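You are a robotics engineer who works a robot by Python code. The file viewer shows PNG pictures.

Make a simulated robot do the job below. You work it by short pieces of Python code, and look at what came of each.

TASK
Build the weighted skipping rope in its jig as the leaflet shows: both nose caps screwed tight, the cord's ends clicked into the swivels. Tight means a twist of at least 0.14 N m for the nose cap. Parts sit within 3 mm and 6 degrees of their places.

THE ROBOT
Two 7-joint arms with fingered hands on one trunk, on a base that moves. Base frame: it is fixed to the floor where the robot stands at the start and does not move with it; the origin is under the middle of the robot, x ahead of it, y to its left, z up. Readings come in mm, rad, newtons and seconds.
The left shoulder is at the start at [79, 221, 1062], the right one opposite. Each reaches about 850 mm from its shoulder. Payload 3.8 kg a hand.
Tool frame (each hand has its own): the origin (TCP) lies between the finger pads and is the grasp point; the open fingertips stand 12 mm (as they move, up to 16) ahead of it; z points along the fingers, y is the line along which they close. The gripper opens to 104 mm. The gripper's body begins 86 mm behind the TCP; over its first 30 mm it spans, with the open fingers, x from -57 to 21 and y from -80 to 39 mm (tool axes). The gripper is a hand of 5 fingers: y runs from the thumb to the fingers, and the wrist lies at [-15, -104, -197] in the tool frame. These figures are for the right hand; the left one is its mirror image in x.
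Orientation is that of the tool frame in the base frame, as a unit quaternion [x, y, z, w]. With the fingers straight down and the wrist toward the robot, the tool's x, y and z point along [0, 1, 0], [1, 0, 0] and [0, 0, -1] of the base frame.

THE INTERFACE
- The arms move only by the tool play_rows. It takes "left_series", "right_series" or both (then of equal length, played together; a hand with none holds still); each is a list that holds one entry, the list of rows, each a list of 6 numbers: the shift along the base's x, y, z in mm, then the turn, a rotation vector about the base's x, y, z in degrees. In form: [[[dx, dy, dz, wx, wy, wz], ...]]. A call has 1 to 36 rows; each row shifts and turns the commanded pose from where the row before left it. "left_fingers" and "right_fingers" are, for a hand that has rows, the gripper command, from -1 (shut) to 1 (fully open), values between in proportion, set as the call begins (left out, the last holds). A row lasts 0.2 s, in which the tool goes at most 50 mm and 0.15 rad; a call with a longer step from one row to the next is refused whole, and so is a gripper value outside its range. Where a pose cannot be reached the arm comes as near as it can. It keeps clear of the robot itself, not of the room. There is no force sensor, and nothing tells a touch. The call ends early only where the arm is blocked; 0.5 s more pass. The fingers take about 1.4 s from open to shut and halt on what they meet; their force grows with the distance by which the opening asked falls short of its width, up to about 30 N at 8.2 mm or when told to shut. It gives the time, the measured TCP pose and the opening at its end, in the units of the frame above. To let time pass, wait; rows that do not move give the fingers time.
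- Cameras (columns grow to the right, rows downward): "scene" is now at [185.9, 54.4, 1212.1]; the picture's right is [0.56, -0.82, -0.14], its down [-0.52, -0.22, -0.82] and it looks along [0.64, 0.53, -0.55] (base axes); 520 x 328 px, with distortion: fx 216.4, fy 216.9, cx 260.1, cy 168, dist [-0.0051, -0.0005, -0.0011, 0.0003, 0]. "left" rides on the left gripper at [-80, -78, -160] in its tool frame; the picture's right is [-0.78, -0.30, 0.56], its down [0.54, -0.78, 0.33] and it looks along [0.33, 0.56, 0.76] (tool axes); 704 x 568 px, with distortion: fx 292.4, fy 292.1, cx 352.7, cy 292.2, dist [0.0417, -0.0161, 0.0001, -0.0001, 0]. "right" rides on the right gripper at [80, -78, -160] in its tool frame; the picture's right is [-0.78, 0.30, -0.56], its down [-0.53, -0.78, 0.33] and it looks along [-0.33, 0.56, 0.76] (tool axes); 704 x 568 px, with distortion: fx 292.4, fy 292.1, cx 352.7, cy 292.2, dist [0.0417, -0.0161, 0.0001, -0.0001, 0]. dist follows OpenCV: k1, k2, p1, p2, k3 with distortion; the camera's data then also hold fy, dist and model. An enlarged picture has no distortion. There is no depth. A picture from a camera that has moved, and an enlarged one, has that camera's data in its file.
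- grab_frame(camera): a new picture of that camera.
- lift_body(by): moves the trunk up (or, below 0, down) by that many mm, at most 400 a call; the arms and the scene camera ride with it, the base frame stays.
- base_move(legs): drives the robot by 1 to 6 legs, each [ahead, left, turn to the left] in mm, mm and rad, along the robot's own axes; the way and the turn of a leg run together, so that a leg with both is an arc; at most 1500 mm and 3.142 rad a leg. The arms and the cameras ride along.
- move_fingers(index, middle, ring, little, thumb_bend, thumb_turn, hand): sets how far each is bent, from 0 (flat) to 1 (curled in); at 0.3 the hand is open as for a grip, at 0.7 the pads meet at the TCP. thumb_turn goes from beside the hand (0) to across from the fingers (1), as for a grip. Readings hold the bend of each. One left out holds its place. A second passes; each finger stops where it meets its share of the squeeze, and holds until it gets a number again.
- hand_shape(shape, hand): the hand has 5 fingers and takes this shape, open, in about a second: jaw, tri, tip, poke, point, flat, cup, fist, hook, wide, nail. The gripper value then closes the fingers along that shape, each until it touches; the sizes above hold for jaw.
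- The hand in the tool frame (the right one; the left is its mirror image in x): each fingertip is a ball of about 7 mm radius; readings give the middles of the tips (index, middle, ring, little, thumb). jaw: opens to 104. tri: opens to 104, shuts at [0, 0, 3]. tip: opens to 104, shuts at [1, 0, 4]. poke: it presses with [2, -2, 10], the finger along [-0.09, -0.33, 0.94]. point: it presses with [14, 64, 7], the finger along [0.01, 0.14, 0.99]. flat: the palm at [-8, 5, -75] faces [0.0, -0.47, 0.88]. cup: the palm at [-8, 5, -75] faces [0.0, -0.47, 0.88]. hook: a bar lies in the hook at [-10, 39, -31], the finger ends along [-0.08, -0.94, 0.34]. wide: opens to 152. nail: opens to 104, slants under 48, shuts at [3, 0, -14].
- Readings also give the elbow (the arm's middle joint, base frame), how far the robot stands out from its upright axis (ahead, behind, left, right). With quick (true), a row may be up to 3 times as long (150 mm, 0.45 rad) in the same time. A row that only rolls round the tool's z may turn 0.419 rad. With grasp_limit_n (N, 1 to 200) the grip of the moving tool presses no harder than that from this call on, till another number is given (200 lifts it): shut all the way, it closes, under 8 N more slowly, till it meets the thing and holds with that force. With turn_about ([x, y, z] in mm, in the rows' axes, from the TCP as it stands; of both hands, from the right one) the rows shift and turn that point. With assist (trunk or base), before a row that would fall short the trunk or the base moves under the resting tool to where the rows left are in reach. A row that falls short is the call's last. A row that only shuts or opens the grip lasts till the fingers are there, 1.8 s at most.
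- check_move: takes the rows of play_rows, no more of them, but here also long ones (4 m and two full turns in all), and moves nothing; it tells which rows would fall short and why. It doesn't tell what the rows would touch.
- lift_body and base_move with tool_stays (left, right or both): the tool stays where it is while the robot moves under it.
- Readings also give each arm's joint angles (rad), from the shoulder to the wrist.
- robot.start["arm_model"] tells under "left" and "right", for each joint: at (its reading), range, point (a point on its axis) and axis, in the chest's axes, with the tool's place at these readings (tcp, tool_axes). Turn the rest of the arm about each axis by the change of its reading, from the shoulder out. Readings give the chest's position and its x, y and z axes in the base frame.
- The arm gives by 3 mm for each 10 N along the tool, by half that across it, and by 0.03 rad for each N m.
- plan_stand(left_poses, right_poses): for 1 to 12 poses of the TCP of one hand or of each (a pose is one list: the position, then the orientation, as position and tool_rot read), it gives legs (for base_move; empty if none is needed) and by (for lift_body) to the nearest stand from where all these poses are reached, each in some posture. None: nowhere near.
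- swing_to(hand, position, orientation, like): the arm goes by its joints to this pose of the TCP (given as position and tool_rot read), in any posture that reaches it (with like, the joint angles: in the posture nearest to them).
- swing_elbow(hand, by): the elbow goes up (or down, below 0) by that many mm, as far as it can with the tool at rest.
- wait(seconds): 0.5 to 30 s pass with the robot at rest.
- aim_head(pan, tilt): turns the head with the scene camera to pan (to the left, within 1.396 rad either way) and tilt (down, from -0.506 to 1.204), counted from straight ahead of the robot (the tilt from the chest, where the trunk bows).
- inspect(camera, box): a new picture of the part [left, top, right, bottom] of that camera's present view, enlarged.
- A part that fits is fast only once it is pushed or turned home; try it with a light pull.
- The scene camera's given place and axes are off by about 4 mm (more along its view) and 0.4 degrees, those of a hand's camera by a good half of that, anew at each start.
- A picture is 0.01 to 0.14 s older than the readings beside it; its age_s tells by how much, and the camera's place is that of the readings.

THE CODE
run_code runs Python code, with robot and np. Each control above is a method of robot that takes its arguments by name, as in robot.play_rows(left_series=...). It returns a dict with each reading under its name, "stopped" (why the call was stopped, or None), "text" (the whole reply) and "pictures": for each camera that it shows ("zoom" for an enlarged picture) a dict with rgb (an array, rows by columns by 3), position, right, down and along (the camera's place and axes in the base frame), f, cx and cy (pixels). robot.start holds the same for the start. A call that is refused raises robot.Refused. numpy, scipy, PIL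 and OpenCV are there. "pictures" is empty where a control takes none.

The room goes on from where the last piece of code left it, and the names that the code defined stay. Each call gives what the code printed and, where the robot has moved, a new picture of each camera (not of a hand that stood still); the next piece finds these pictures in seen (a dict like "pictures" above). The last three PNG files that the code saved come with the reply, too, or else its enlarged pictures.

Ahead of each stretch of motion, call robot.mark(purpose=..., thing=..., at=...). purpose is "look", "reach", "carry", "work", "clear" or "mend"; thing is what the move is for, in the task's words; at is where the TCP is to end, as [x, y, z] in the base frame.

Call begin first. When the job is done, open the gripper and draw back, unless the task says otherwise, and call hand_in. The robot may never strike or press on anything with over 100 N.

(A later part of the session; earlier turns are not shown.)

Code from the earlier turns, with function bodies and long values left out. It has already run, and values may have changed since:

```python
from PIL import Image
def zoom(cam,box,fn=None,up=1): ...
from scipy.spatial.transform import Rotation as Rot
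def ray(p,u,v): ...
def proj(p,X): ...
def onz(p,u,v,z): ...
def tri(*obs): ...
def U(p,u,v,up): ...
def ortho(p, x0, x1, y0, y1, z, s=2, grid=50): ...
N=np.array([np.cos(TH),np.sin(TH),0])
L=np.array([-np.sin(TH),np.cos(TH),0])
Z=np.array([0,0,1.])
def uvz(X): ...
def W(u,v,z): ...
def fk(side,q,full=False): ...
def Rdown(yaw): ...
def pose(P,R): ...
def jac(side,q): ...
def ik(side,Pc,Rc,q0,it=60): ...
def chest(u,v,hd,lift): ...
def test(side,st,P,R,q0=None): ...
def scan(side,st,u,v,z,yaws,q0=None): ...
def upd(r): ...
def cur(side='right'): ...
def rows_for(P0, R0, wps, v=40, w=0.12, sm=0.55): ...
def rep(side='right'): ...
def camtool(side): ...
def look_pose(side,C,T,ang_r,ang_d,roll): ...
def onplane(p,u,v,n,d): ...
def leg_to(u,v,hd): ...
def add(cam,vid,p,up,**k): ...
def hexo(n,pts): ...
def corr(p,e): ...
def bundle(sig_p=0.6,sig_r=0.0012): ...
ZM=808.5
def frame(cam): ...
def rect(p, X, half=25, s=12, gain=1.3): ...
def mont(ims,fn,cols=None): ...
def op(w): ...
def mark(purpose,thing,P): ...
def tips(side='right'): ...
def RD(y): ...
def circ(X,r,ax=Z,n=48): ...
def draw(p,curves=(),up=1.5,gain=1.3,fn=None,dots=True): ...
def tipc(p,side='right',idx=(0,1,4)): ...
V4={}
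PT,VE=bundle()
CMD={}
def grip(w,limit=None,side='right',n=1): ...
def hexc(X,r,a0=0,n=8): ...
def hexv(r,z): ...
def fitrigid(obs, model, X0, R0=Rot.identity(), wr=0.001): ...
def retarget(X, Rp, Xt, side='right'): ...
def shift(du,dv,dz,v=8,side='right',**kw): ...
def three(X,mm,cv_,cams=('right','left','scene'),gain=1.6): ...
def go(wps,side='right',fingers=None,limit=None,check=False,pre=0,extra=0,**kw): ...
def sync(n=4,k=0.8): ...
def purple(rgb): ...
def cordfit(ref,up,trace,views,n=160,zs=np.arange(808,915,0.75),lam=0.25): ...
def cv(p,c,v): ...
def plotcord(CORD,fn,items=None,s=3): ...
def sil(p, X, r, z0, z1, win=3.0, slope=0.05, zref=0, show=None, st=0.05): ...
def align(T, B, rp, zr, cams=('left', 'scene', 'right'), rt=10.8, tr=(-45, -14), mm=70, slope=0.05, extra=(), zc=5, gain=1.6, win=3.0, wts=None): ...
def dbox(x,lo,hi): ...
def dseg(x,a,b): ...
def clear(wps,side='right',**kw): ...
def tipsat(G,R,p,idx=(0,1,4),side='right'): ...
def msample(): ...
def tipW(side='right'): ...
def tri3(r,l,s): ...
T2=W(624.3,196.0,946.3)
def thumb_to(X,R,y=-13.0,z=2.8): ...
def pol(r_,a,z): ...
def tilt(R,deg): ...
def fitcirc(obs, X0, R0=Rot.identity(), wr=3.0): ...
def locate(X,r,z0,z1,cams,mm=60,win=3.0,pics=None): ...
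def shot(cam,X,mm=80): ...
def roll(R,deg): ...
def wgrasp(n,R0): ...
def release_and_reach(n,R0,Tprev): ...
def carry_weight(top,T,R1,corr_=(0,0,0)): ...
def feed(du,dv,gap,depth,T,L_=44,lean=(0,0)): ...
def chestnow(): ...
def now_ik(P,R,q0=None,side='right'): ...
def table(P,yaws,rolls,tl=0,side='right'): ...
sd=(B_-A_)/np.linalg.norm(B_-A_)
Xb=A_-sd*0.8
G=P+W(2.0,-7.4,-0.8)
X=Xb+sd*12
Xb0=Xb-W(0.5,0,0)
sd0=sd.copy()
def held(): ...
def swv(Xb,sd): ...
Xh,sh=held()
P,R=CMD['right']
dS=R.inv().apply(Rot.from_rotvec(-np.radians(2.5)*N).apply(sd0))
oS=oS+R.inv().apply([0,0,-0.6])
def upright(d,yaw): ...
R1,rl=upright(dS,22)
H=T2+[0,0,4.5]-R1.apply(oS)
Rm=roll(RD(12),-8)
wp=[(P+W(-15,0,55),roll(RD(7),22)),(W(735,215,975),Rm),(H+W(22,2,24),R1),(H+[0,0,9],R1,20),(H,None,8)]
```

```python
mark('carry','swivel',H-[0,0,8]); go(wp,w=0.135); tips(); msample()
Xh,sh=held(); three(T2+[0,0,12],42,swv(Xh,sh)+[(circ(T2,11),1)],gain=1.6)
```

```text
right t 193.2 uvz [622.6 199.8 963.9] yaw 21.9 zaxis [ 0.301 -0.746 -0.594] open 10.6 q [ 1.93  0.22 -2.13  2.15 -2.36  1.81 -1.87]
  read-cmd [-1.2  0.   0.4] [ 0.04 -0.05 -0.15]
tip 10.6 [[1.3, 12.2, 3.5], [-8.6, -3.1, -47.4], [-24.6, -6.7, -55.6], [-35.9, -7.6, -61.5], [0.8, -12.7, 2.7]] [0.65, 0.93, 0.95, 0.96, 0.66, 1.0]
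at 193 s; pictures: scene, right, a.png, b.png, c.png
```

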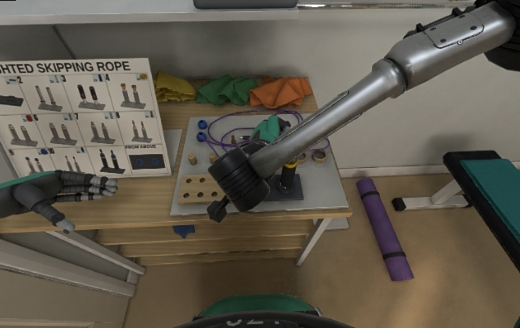

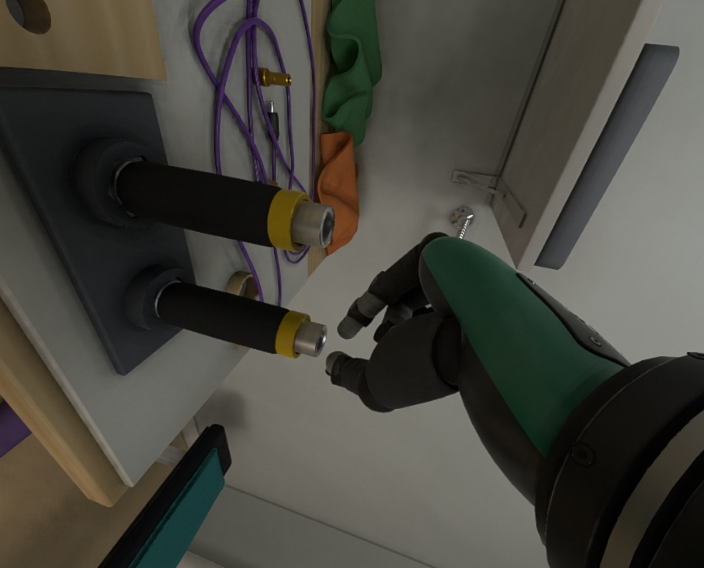

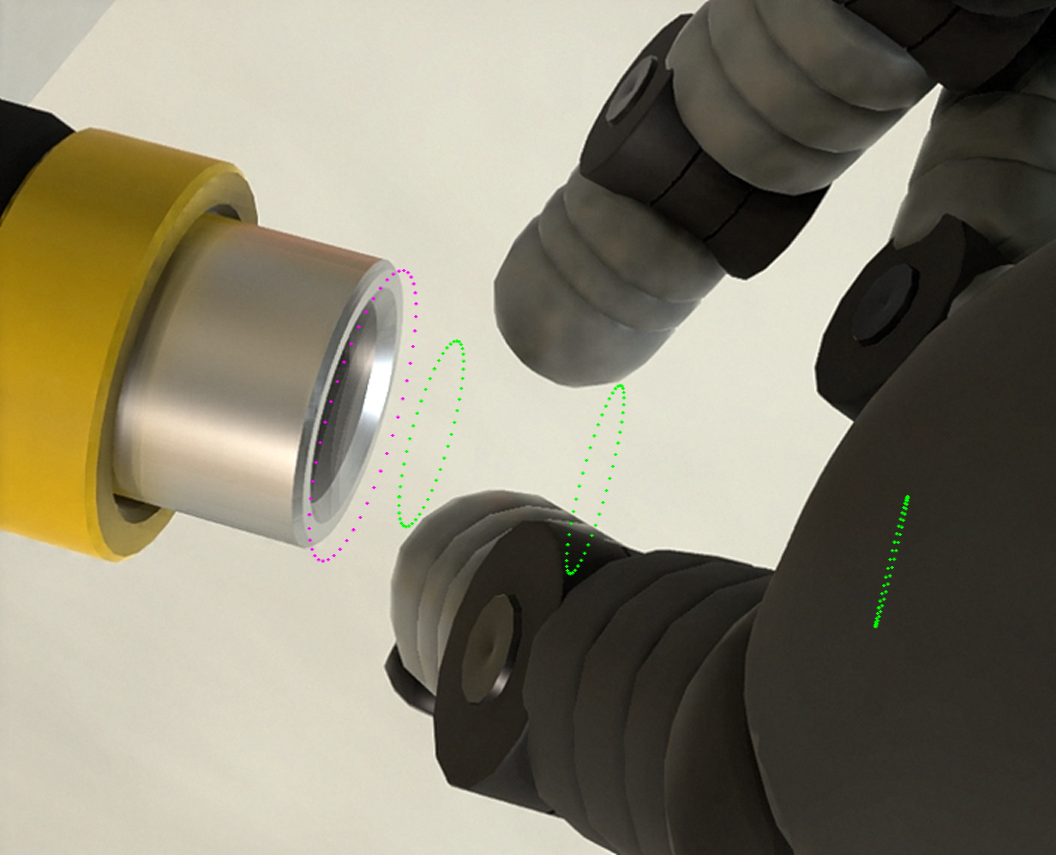

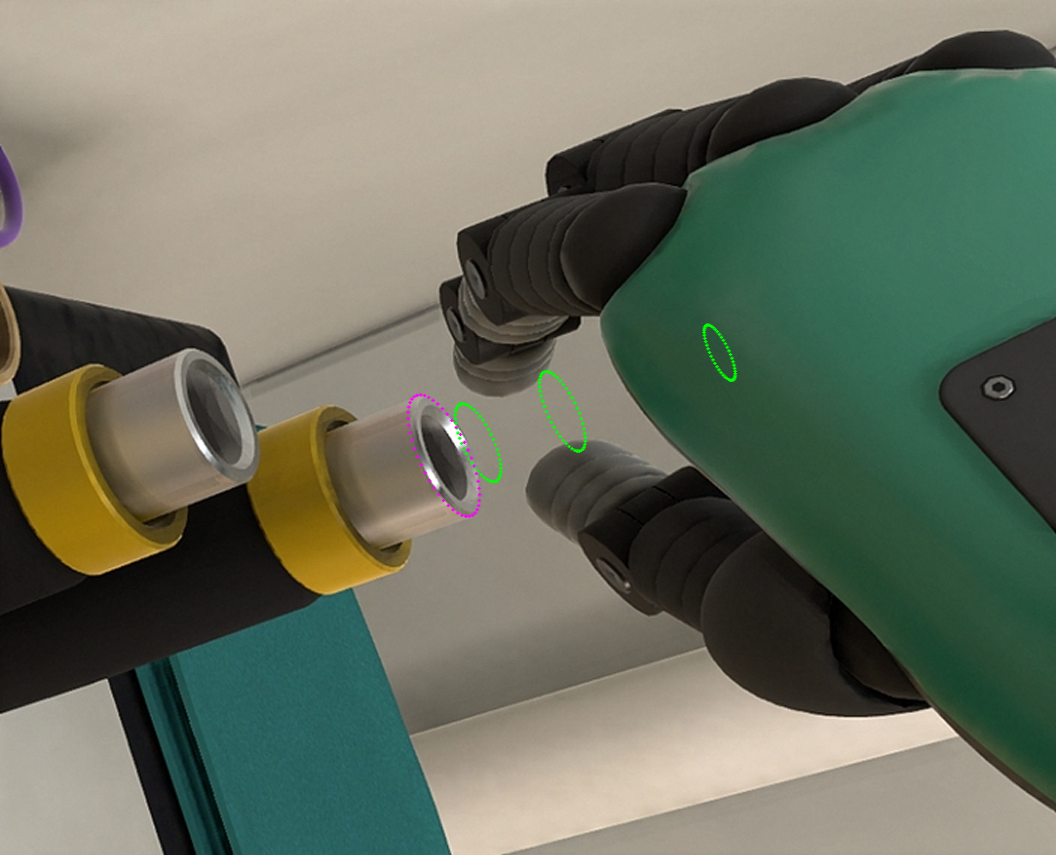

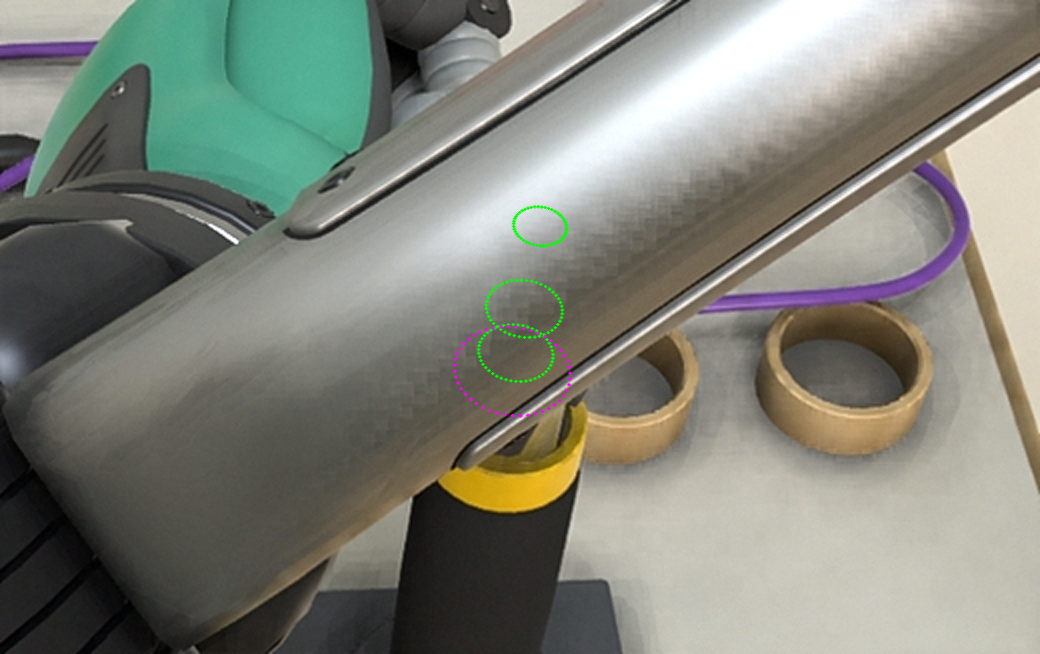

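```python
three(W(800,240,ZM+8),130,[],cams=('right','left'),gain=1.7)
p=robot.grab_frame(camera='left')['pictures']['left']; Image.fromarray(p['rgb']).save('c.png')
```

```text
at 193 s; pictures: a.png, b.png, c.png
```

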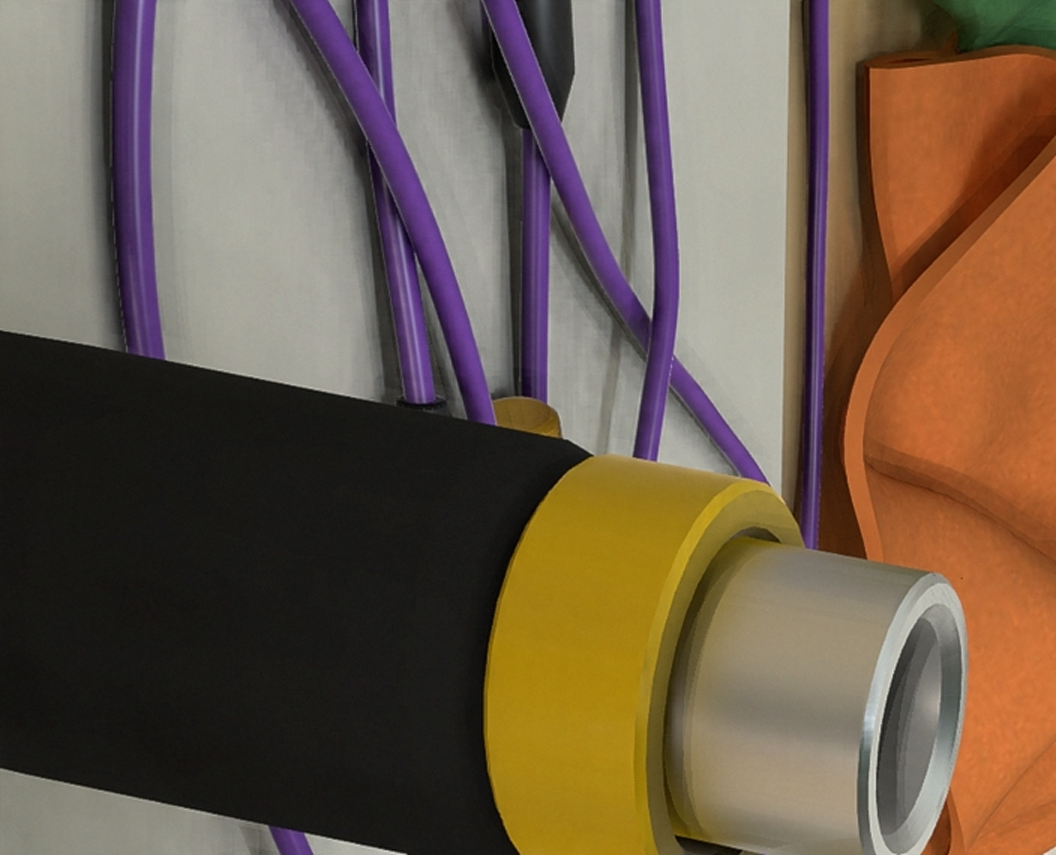

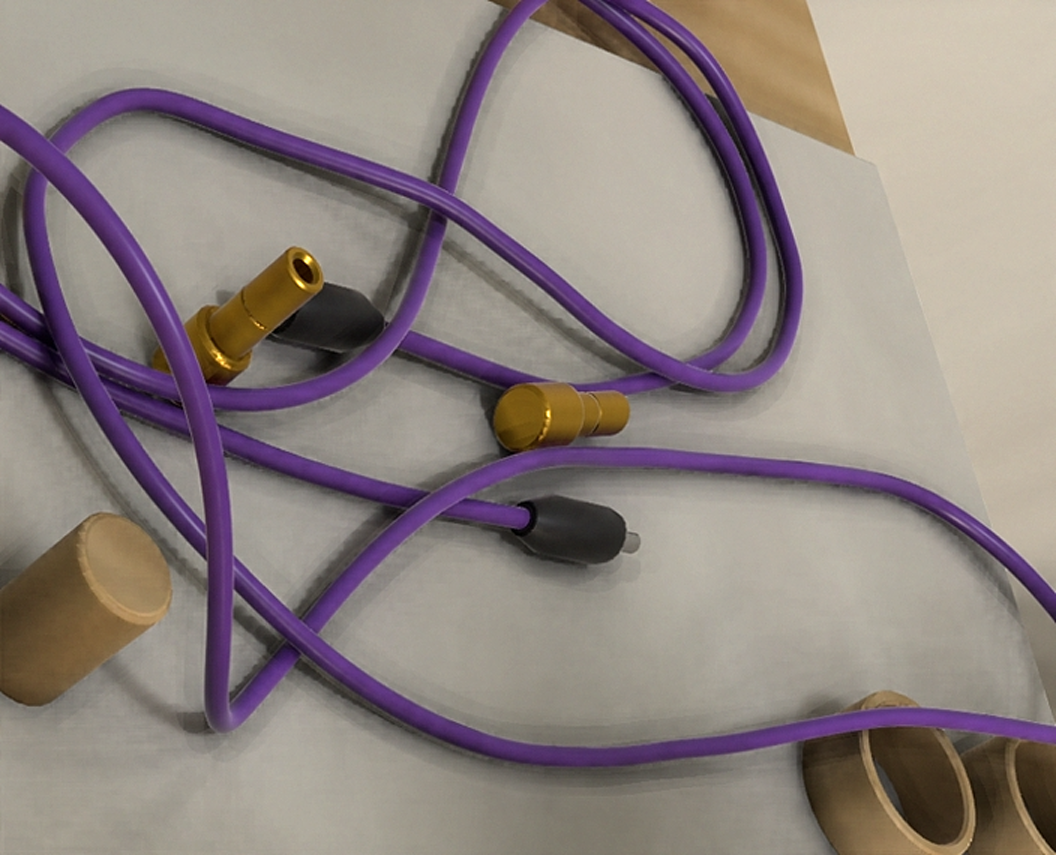

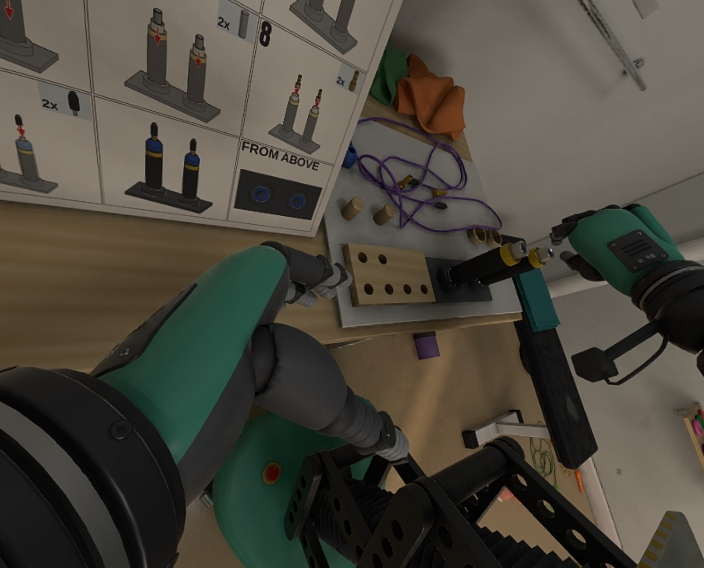

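```python
P,R=CMD['right']; R0=RD(6); topV=PT['V2'].copy(); H=topV+W(-1,0,42)
wp=[(P+W(10,0,22),None,20),(W(715,270,975),roll(RD(12),-22)),(H+[0,0,22],R0),(H,None,20)]
clear(wp); mark('reach','swivel',topV-[0,0,3]); go(wp,limit=200,w=0.135); sync(1,0.5)
upd(robot.hand_shape(shape='tri',hand='right')); grip(22); msample()
three(W(800,285,ZM+15),95,[circ(topV,4.7)],gain=1.6)
```

```text
clearance {'shelf': 102, 'tray': 127, 'leaflet': 116, 'handles': 20, 'other': 187, 'mat': 101}
right t 195.7 uvz [789.2 337.3 886.8] yaw 6.0 zaxis [-0.003 -0.005 -1.   ] open 10.6 q [ 1.57  0.18 -1.82  1.3  -2.22  1.03 -1.85]
  read-cmd [-0.6 -1.3 -0. ] [-0.35  0.11 -0.04]
sync [-0.3 -0.7 -0. ] [-0.17  0.05 -0.02]
right t 198.8 uvz [788.9 337.1 886.8] yaw 6.0 zaxis [-0.003 -0.005 -1.   ] open 20.7 q [ 1.57  0.18 -1.82  1.31 -2.22  1.03 -1.85]
tri 20.7 [[9.5, 17.6, 4.0], [-8.8, 18.5, 4.2], [-24.8, -6.6, -55.8], [-36.6, -7.7, -60.9], [-0.1, -17.9, 3.3]] [0.61, 0.62, 0.95, 0.96, 0.62, 1.0]
at 199 s; pictures: scene, right, a.png, b.png, c.png
```

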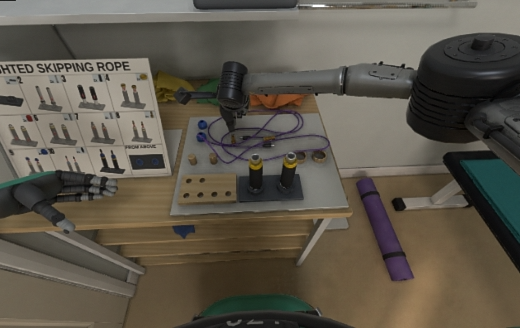

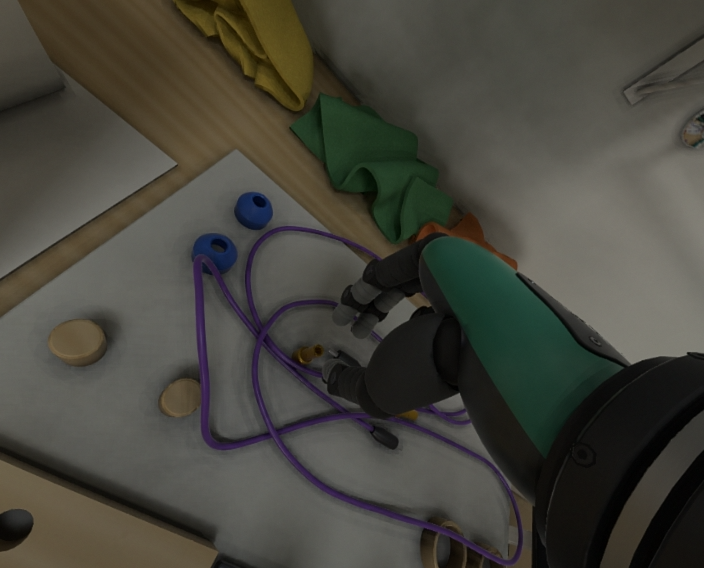

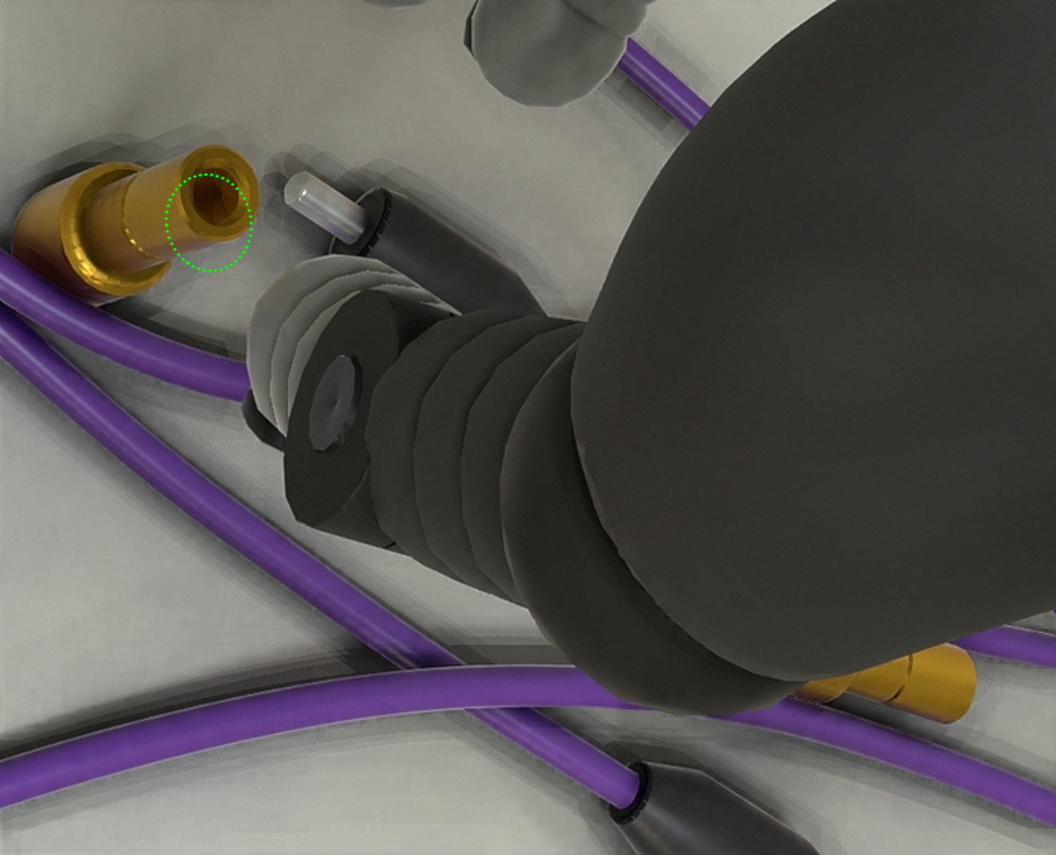

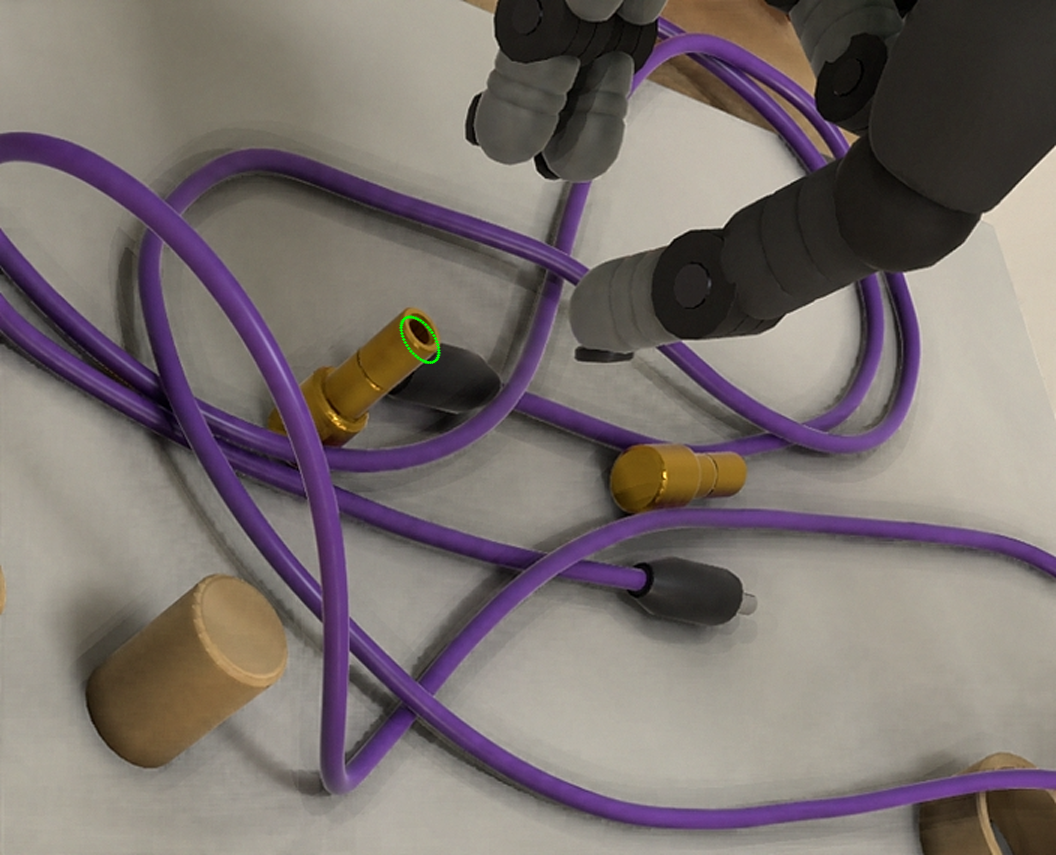

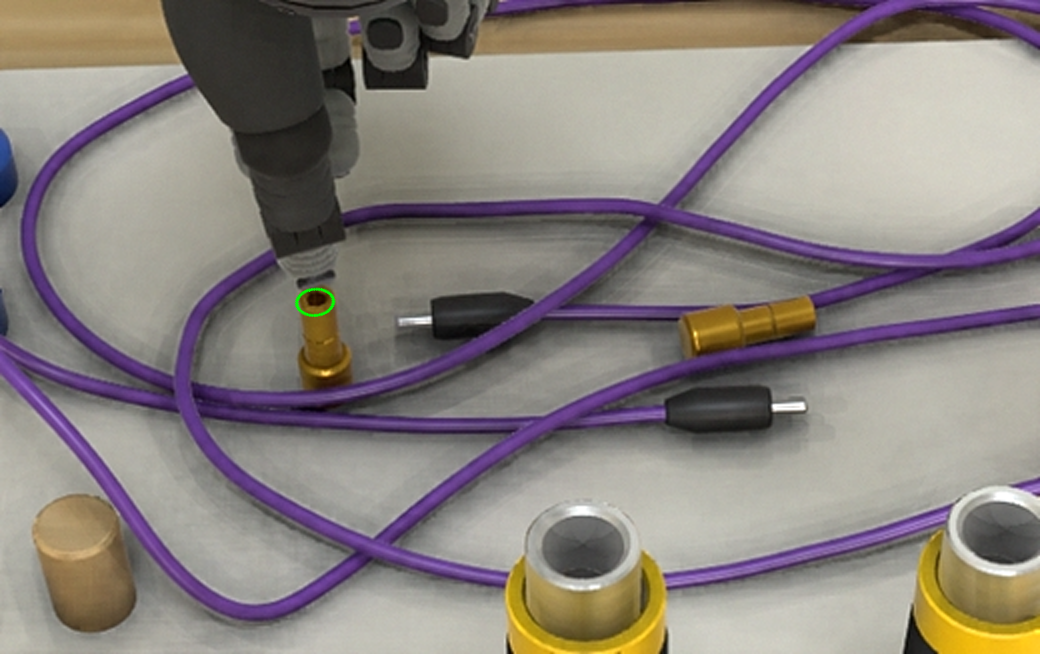

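```python
topV,e=tri3((220,193),(421,331),(316,298)); print(uvz(topV),e)
topV[2]=845.2
P,R=CMD['right']; G=topV-[0,0,7.5]-R.apply([0.6,2.6,3.8])
mark('reach','swivel',G); go([(G+[0,0,16],None,16),(G,None,8)]); tips(); msample()
for c,fn in zip(('right','left','scene'),'abc'):
    p=shot(c,topV-[0,0,8],35); V4[c]=p; draw(p,[circ(topV,4.7),circ(topV-[0,0,7.5],4.7)]+tipc(p),1.5 if c!='scene' else 2,1.7,fn=fn+'.png')
```

```text
[793.  338.5 844.8] [1.1, 0.7, 0.6]
right t 200.3 uvz [790.  338.5 842.4] yaw 6.0 zaxis [-0.003 -0.005 -1.   ] open 20.2 q [ 1.5   0.14 -1.86  1.22 -2.28  0.96 -1.83]
  read-cmd [-0.5  0.8  0.9] [-0.17  0.05 -0.02]
tri 20.2 [[9.5, 17.6, 4.0], [-8.8, 18.5, 4.2], [-24.8, -6.6, -55.8], [-36.6, -7.7, -60.9], [0.0, -19.1, 2.9]] [0.61, 0.61, 0.95, 0.96, 0.62, 1.0]
at 200 s; pictures: scene, right, a.png, b.png, c.png
```

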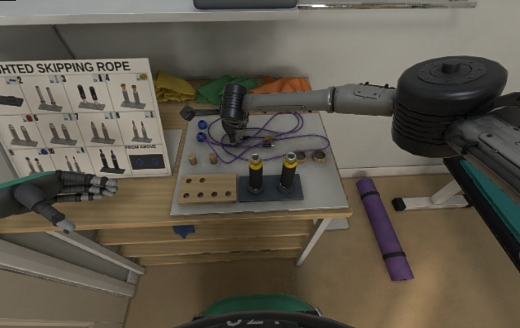

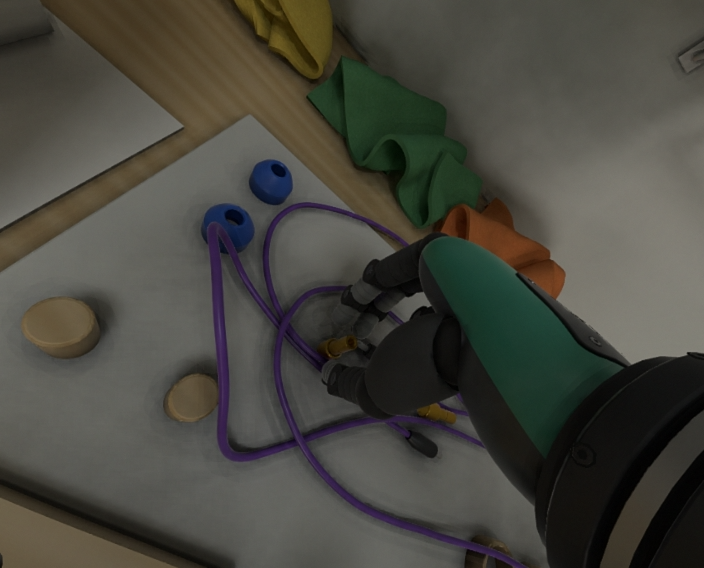

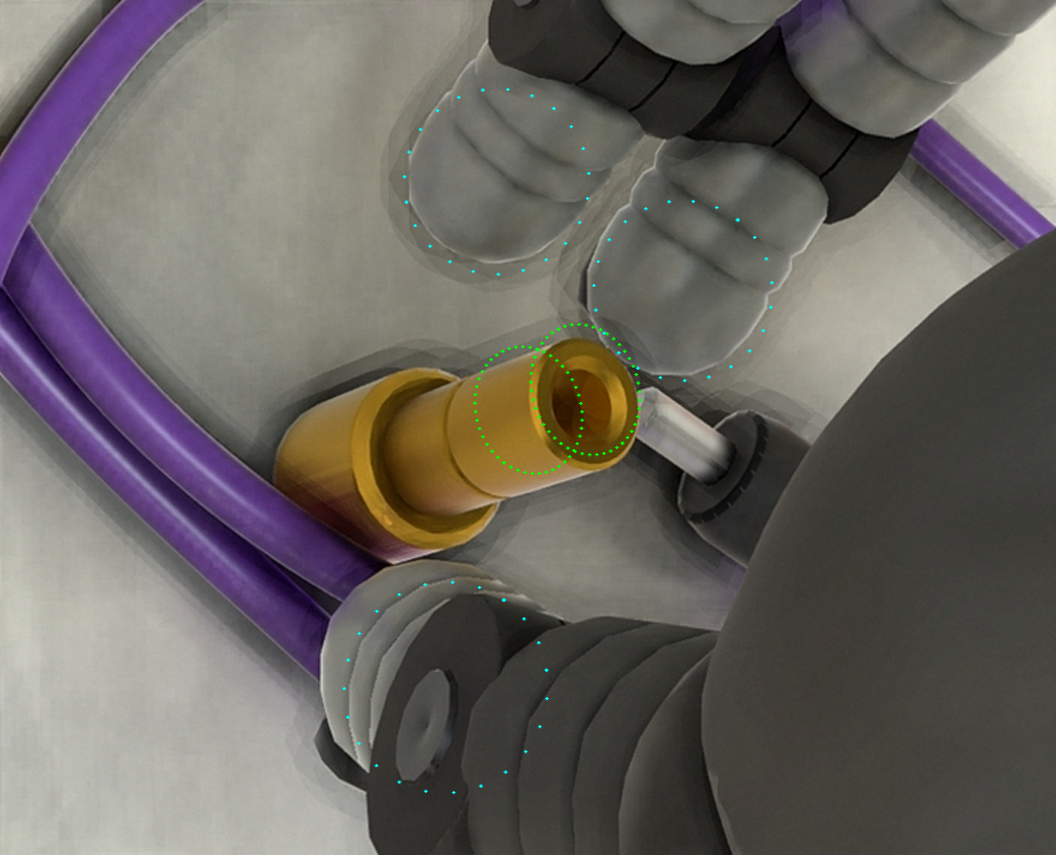

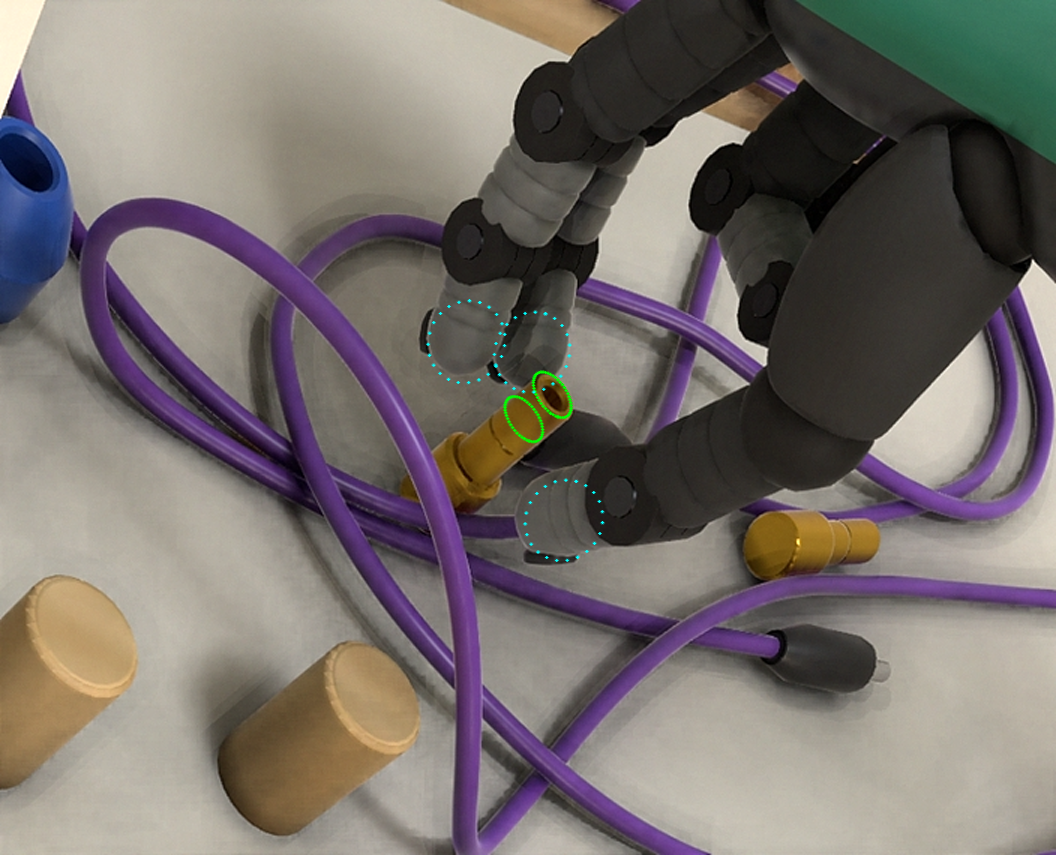

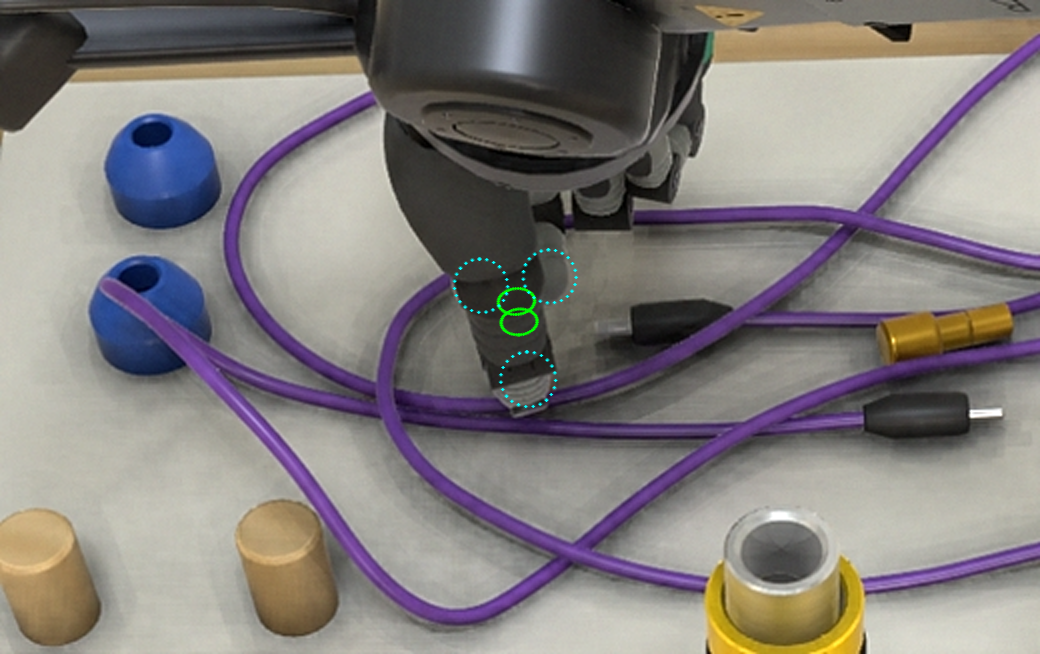

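```python
mark('reach','swivel',CMD['right'][0]); grip(1.5,limit=5)
for c,fn in zip(('right','left'),'ab'):
    p=shot(c,topV-[0,0,8],35); V4[c]=p; draw(p,[circ(topV,4.7)],1.5,1.7,fn=fn+'.png')
```

```text
right t 201.8 uvz [790.2 338.3 842.8] yaw 6.0 zaxis [-0.003 -0.005 -1.   ] open 0.0 q [ 1.5   0.14 -1.86  1.22 -2.28  0.96 -1.83]
tri 0.0 [[9.1, 5.6, 4.2], [-9.3, 8.0, 3.7], [-25.5, -6.6, -59.9], [-36.2, -7.2, -65.5], [1.1, -7.7, 3.6]] [0.7, 0.69, 0.98, 0.99, 0.7, 1.0]
at 202 s; pictures: scene, right, a.png, b.png
```

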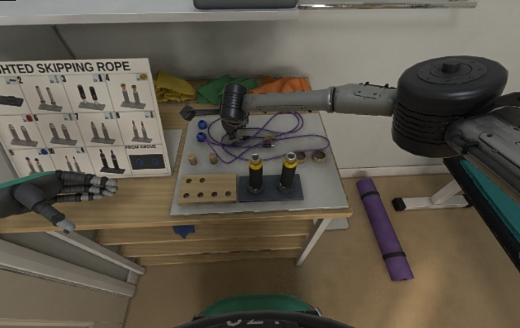

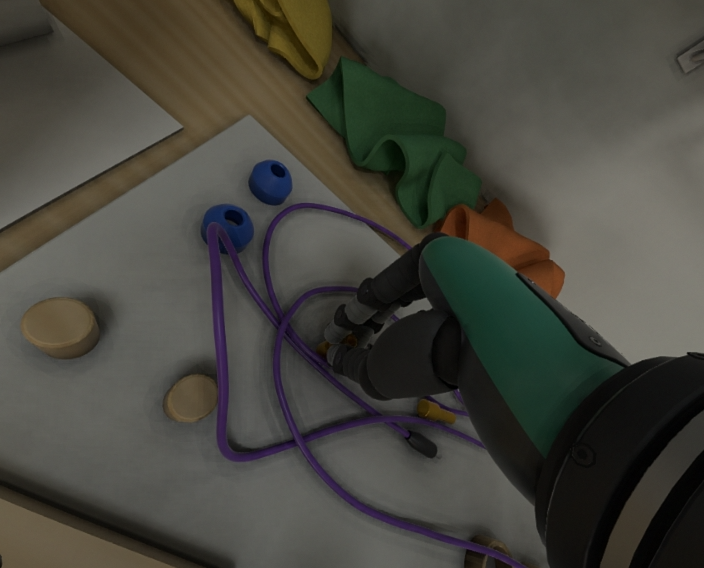

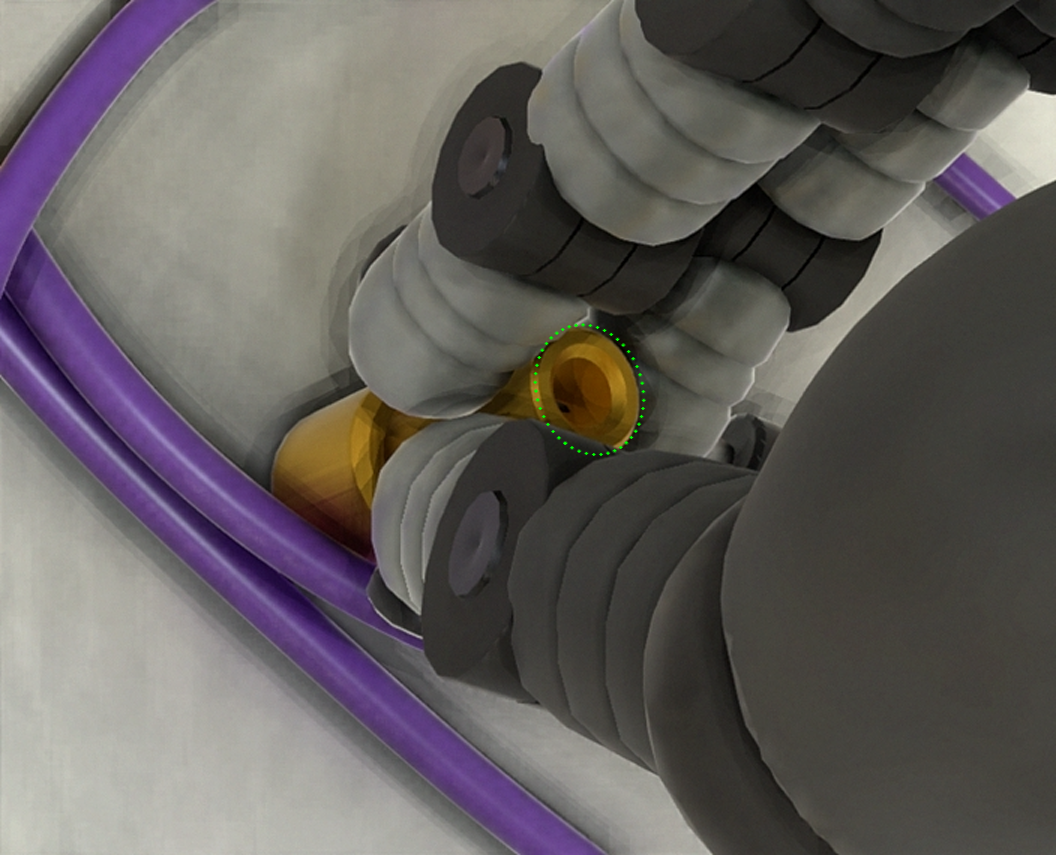

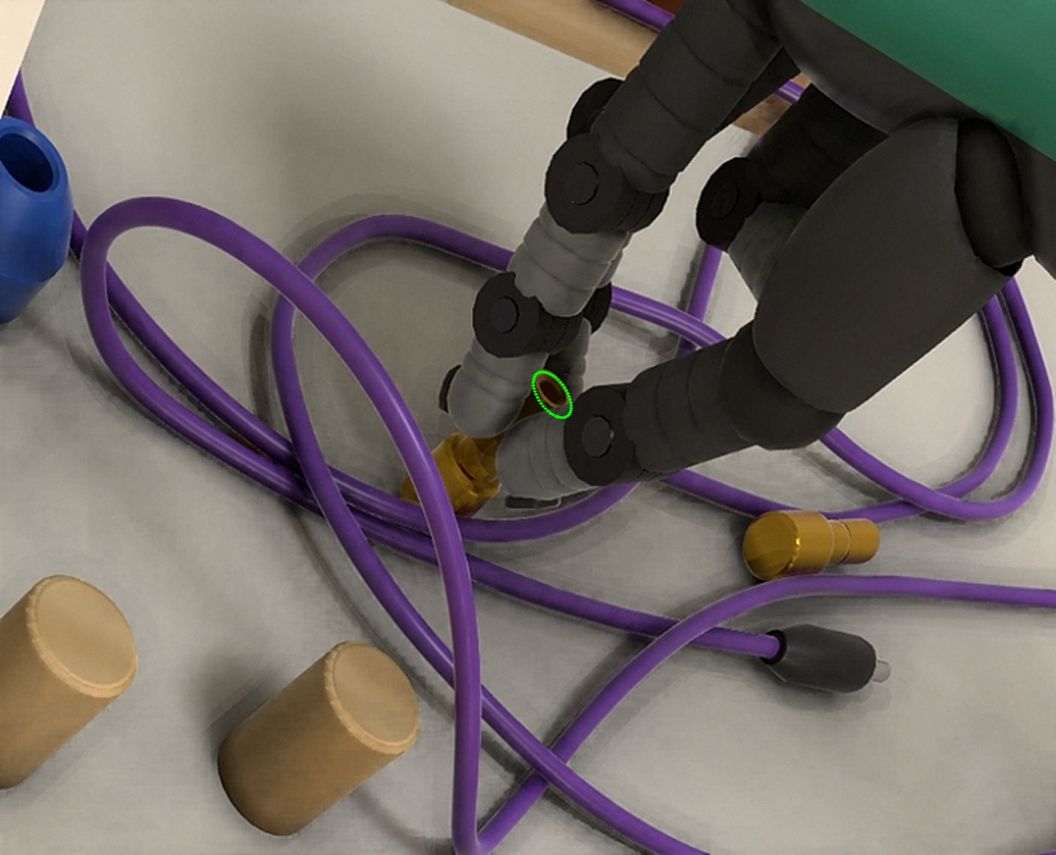

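```python
P,R=CMD['right']; oS=R.inv().apply(topV-[0,0,36]-P); dS=R.inv().apply(Z)
mark('carry','swivel',T2+[0,0,19])
go([(P+W(1,0,6),None,6),(P+W(5,0,16),None,8),(P+W(4,-2,34),None,12)]); tips()
Xh,sh=held(); three(Xh+sh*18,35,swv(Xh,sh),gain=1.7)
```

```text
right t 203.5 uvz [795.5 335.  875.7] yaw 6.0 zaxis [-0.002 -0.004 -1.   ] open 0.0 q [ 1.55  0.17 -1.83  1.26 -2.23  1.   -1.86]
  read-cmd [ 1.  -0.6  0.2] [-0.08 -0.01 -0.02]
tri 0.0 [[9.2, 4.0, 3.4], [-9.3, 8.0, 3.7], [-24.8, -5.9, -62.7], [-35.7, -7.8, -66.9], [1.1, -7.7, 3.6]] [0.7, 0.69, 0.99, 1.0, 0.7, 1.0]
at 204 s; pictures: scene, right, a.png, b.png, c.png
```

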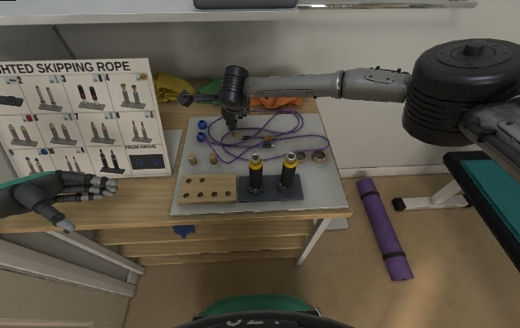

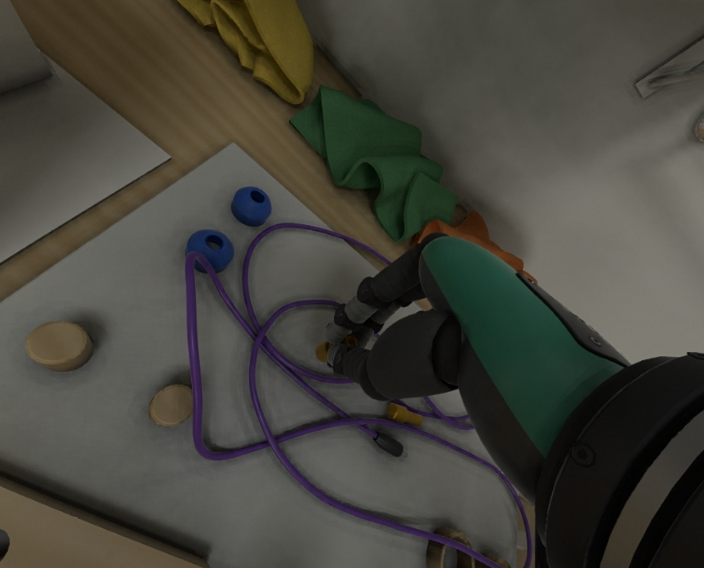

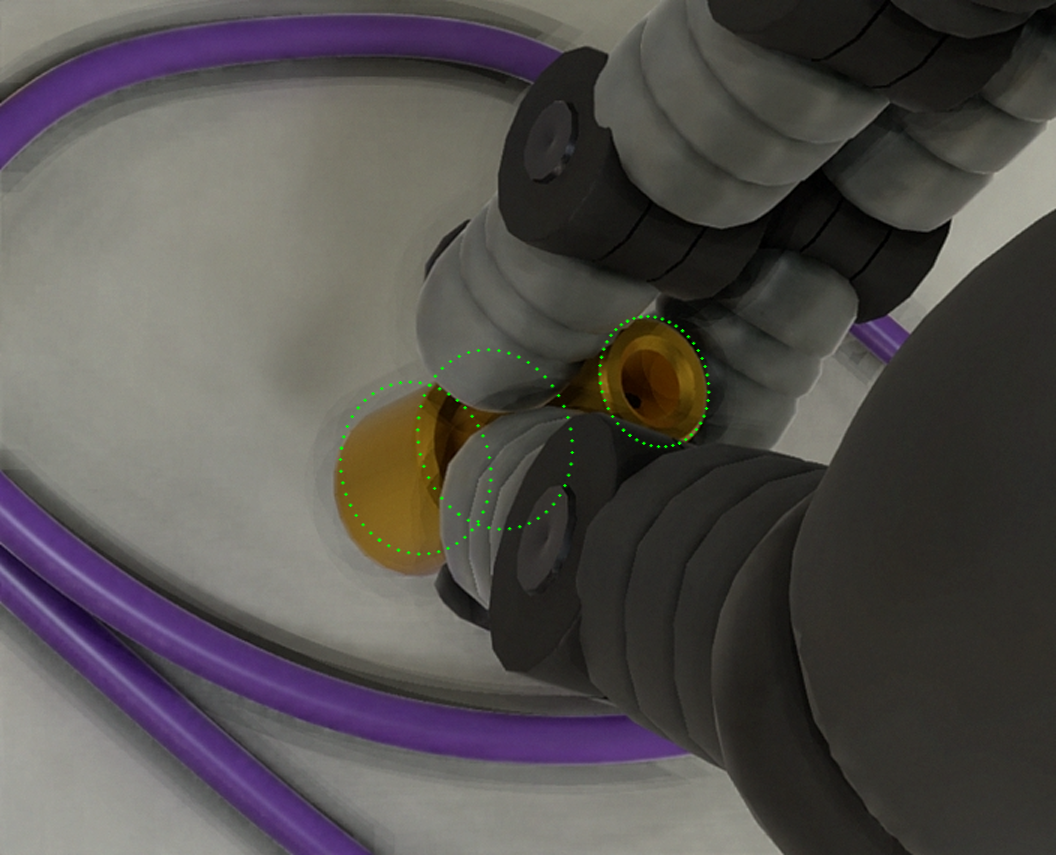

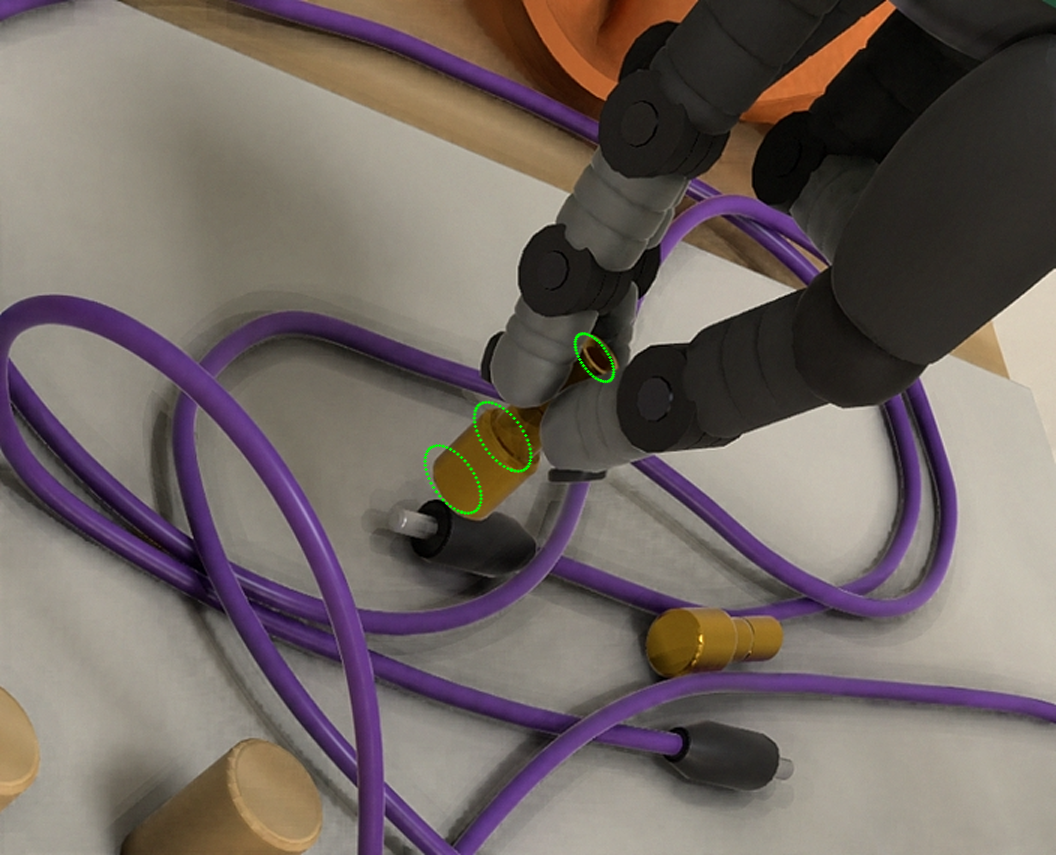

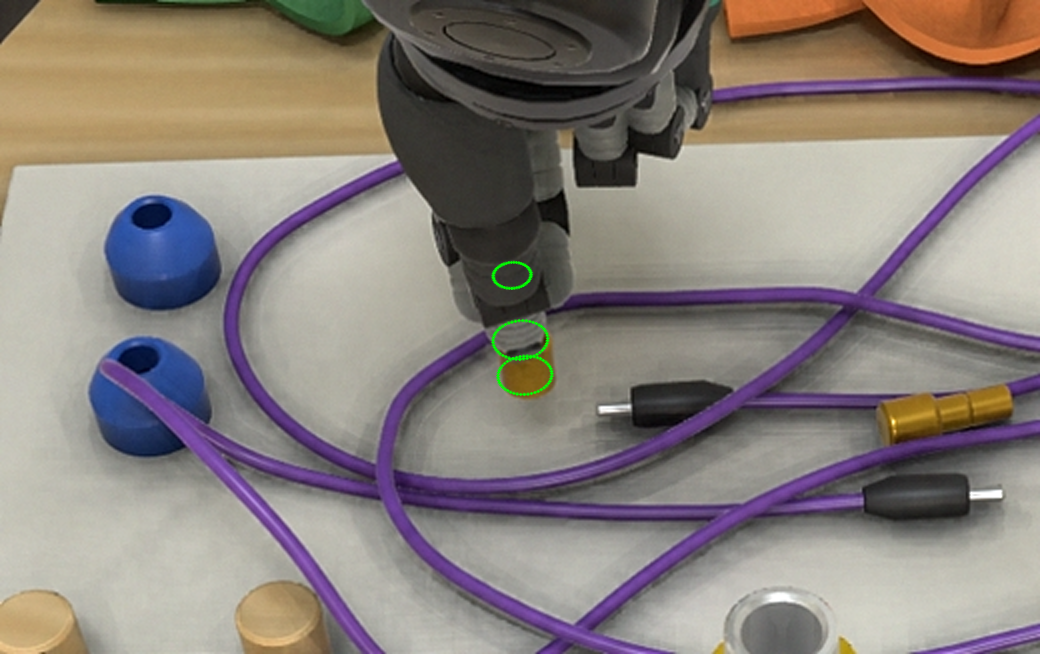

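```python
P,R=CMD['right']; Xh,sh=held(); top_=Xh+sh*36; Xh=Xh+W(-2.0,-0.3,0); sh=(top_-Xh)/np.linalg.norm(top_-Xh)
oS=R.inv().apply(Xh-P); dS=R.inv().apply(sh); R1,rl=upright(dS,10)
H=T2+[0,0,3.5]-R1.apply(oS)
wp=[(P+W(-12,-8,50),None),(W(700,240,1000),R1),(H+W(14,6,16),R1),(H+[0,0,8],R1,22),(H,None,9)]
clear(wp); go(wp); tips(); msample()
Xh,sh=held(); three(T2+[0,0,12],42,swv(Xh,sh)+[(circ(T2,11),1)],gain=1.6)
p=V4['left']; e,o,_,_=sil(p,T2,11,-11,-2,slope=0,win=2); e,o2,s2,r2=sil(p,T2+[0,0,3.5],7,2,12,slope=0.09,win=4); print('left',np.round([e@N,e@L],2),o,o2,np.degrees(s2),r2)
p=V4['scene']; e,o,_,_=sil(p,T2,11,-11,-2,slope=0,win=2); e,o2,s2,r2=sil(p,T2+[0,0,3.5],7,1,10,slope=0,win=4); print('scene',np.round([e@N,e@L],2),o,o2,r2)
```

```text
clearance {'shelf': 96, 'tray': 120, 'leaflet': 114, 'handles': 49, 'other': 189, 'mat': 96}
right t 205.8 uvz [621.7 194.5 982.3] yaw 10.1 zaxis [ 0.054  0.013 -0.998] open 0.0 q [ 1.78  0.95 -1.81  2.36 -2.31  1.23 -1.74]
  read-cmd [-0.4 -0.5  0.3] [0.2 0.  0.1]
tri 0.0 [[8.6, 3.6, 4.2], [-8.2, 7.2, 4.0], [-24.6, -4.7, -62.6], [-37.3, -6.1, -69.2], [0.7, -6.9, 3.0]] [0.7, 0.7, 1.0, 1.0, 0.7, 1.0]
left [0.98 0.22] -0.34999999999999853 1.1499999999999817 0.7734930234266113 6.799999999999998
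scene [0.28 0.96] -0.14999999999999836 -0.30000000000001315 6.899999999999998
at 206 s; pictures: scene, right, a.png, b.png, c.png
```

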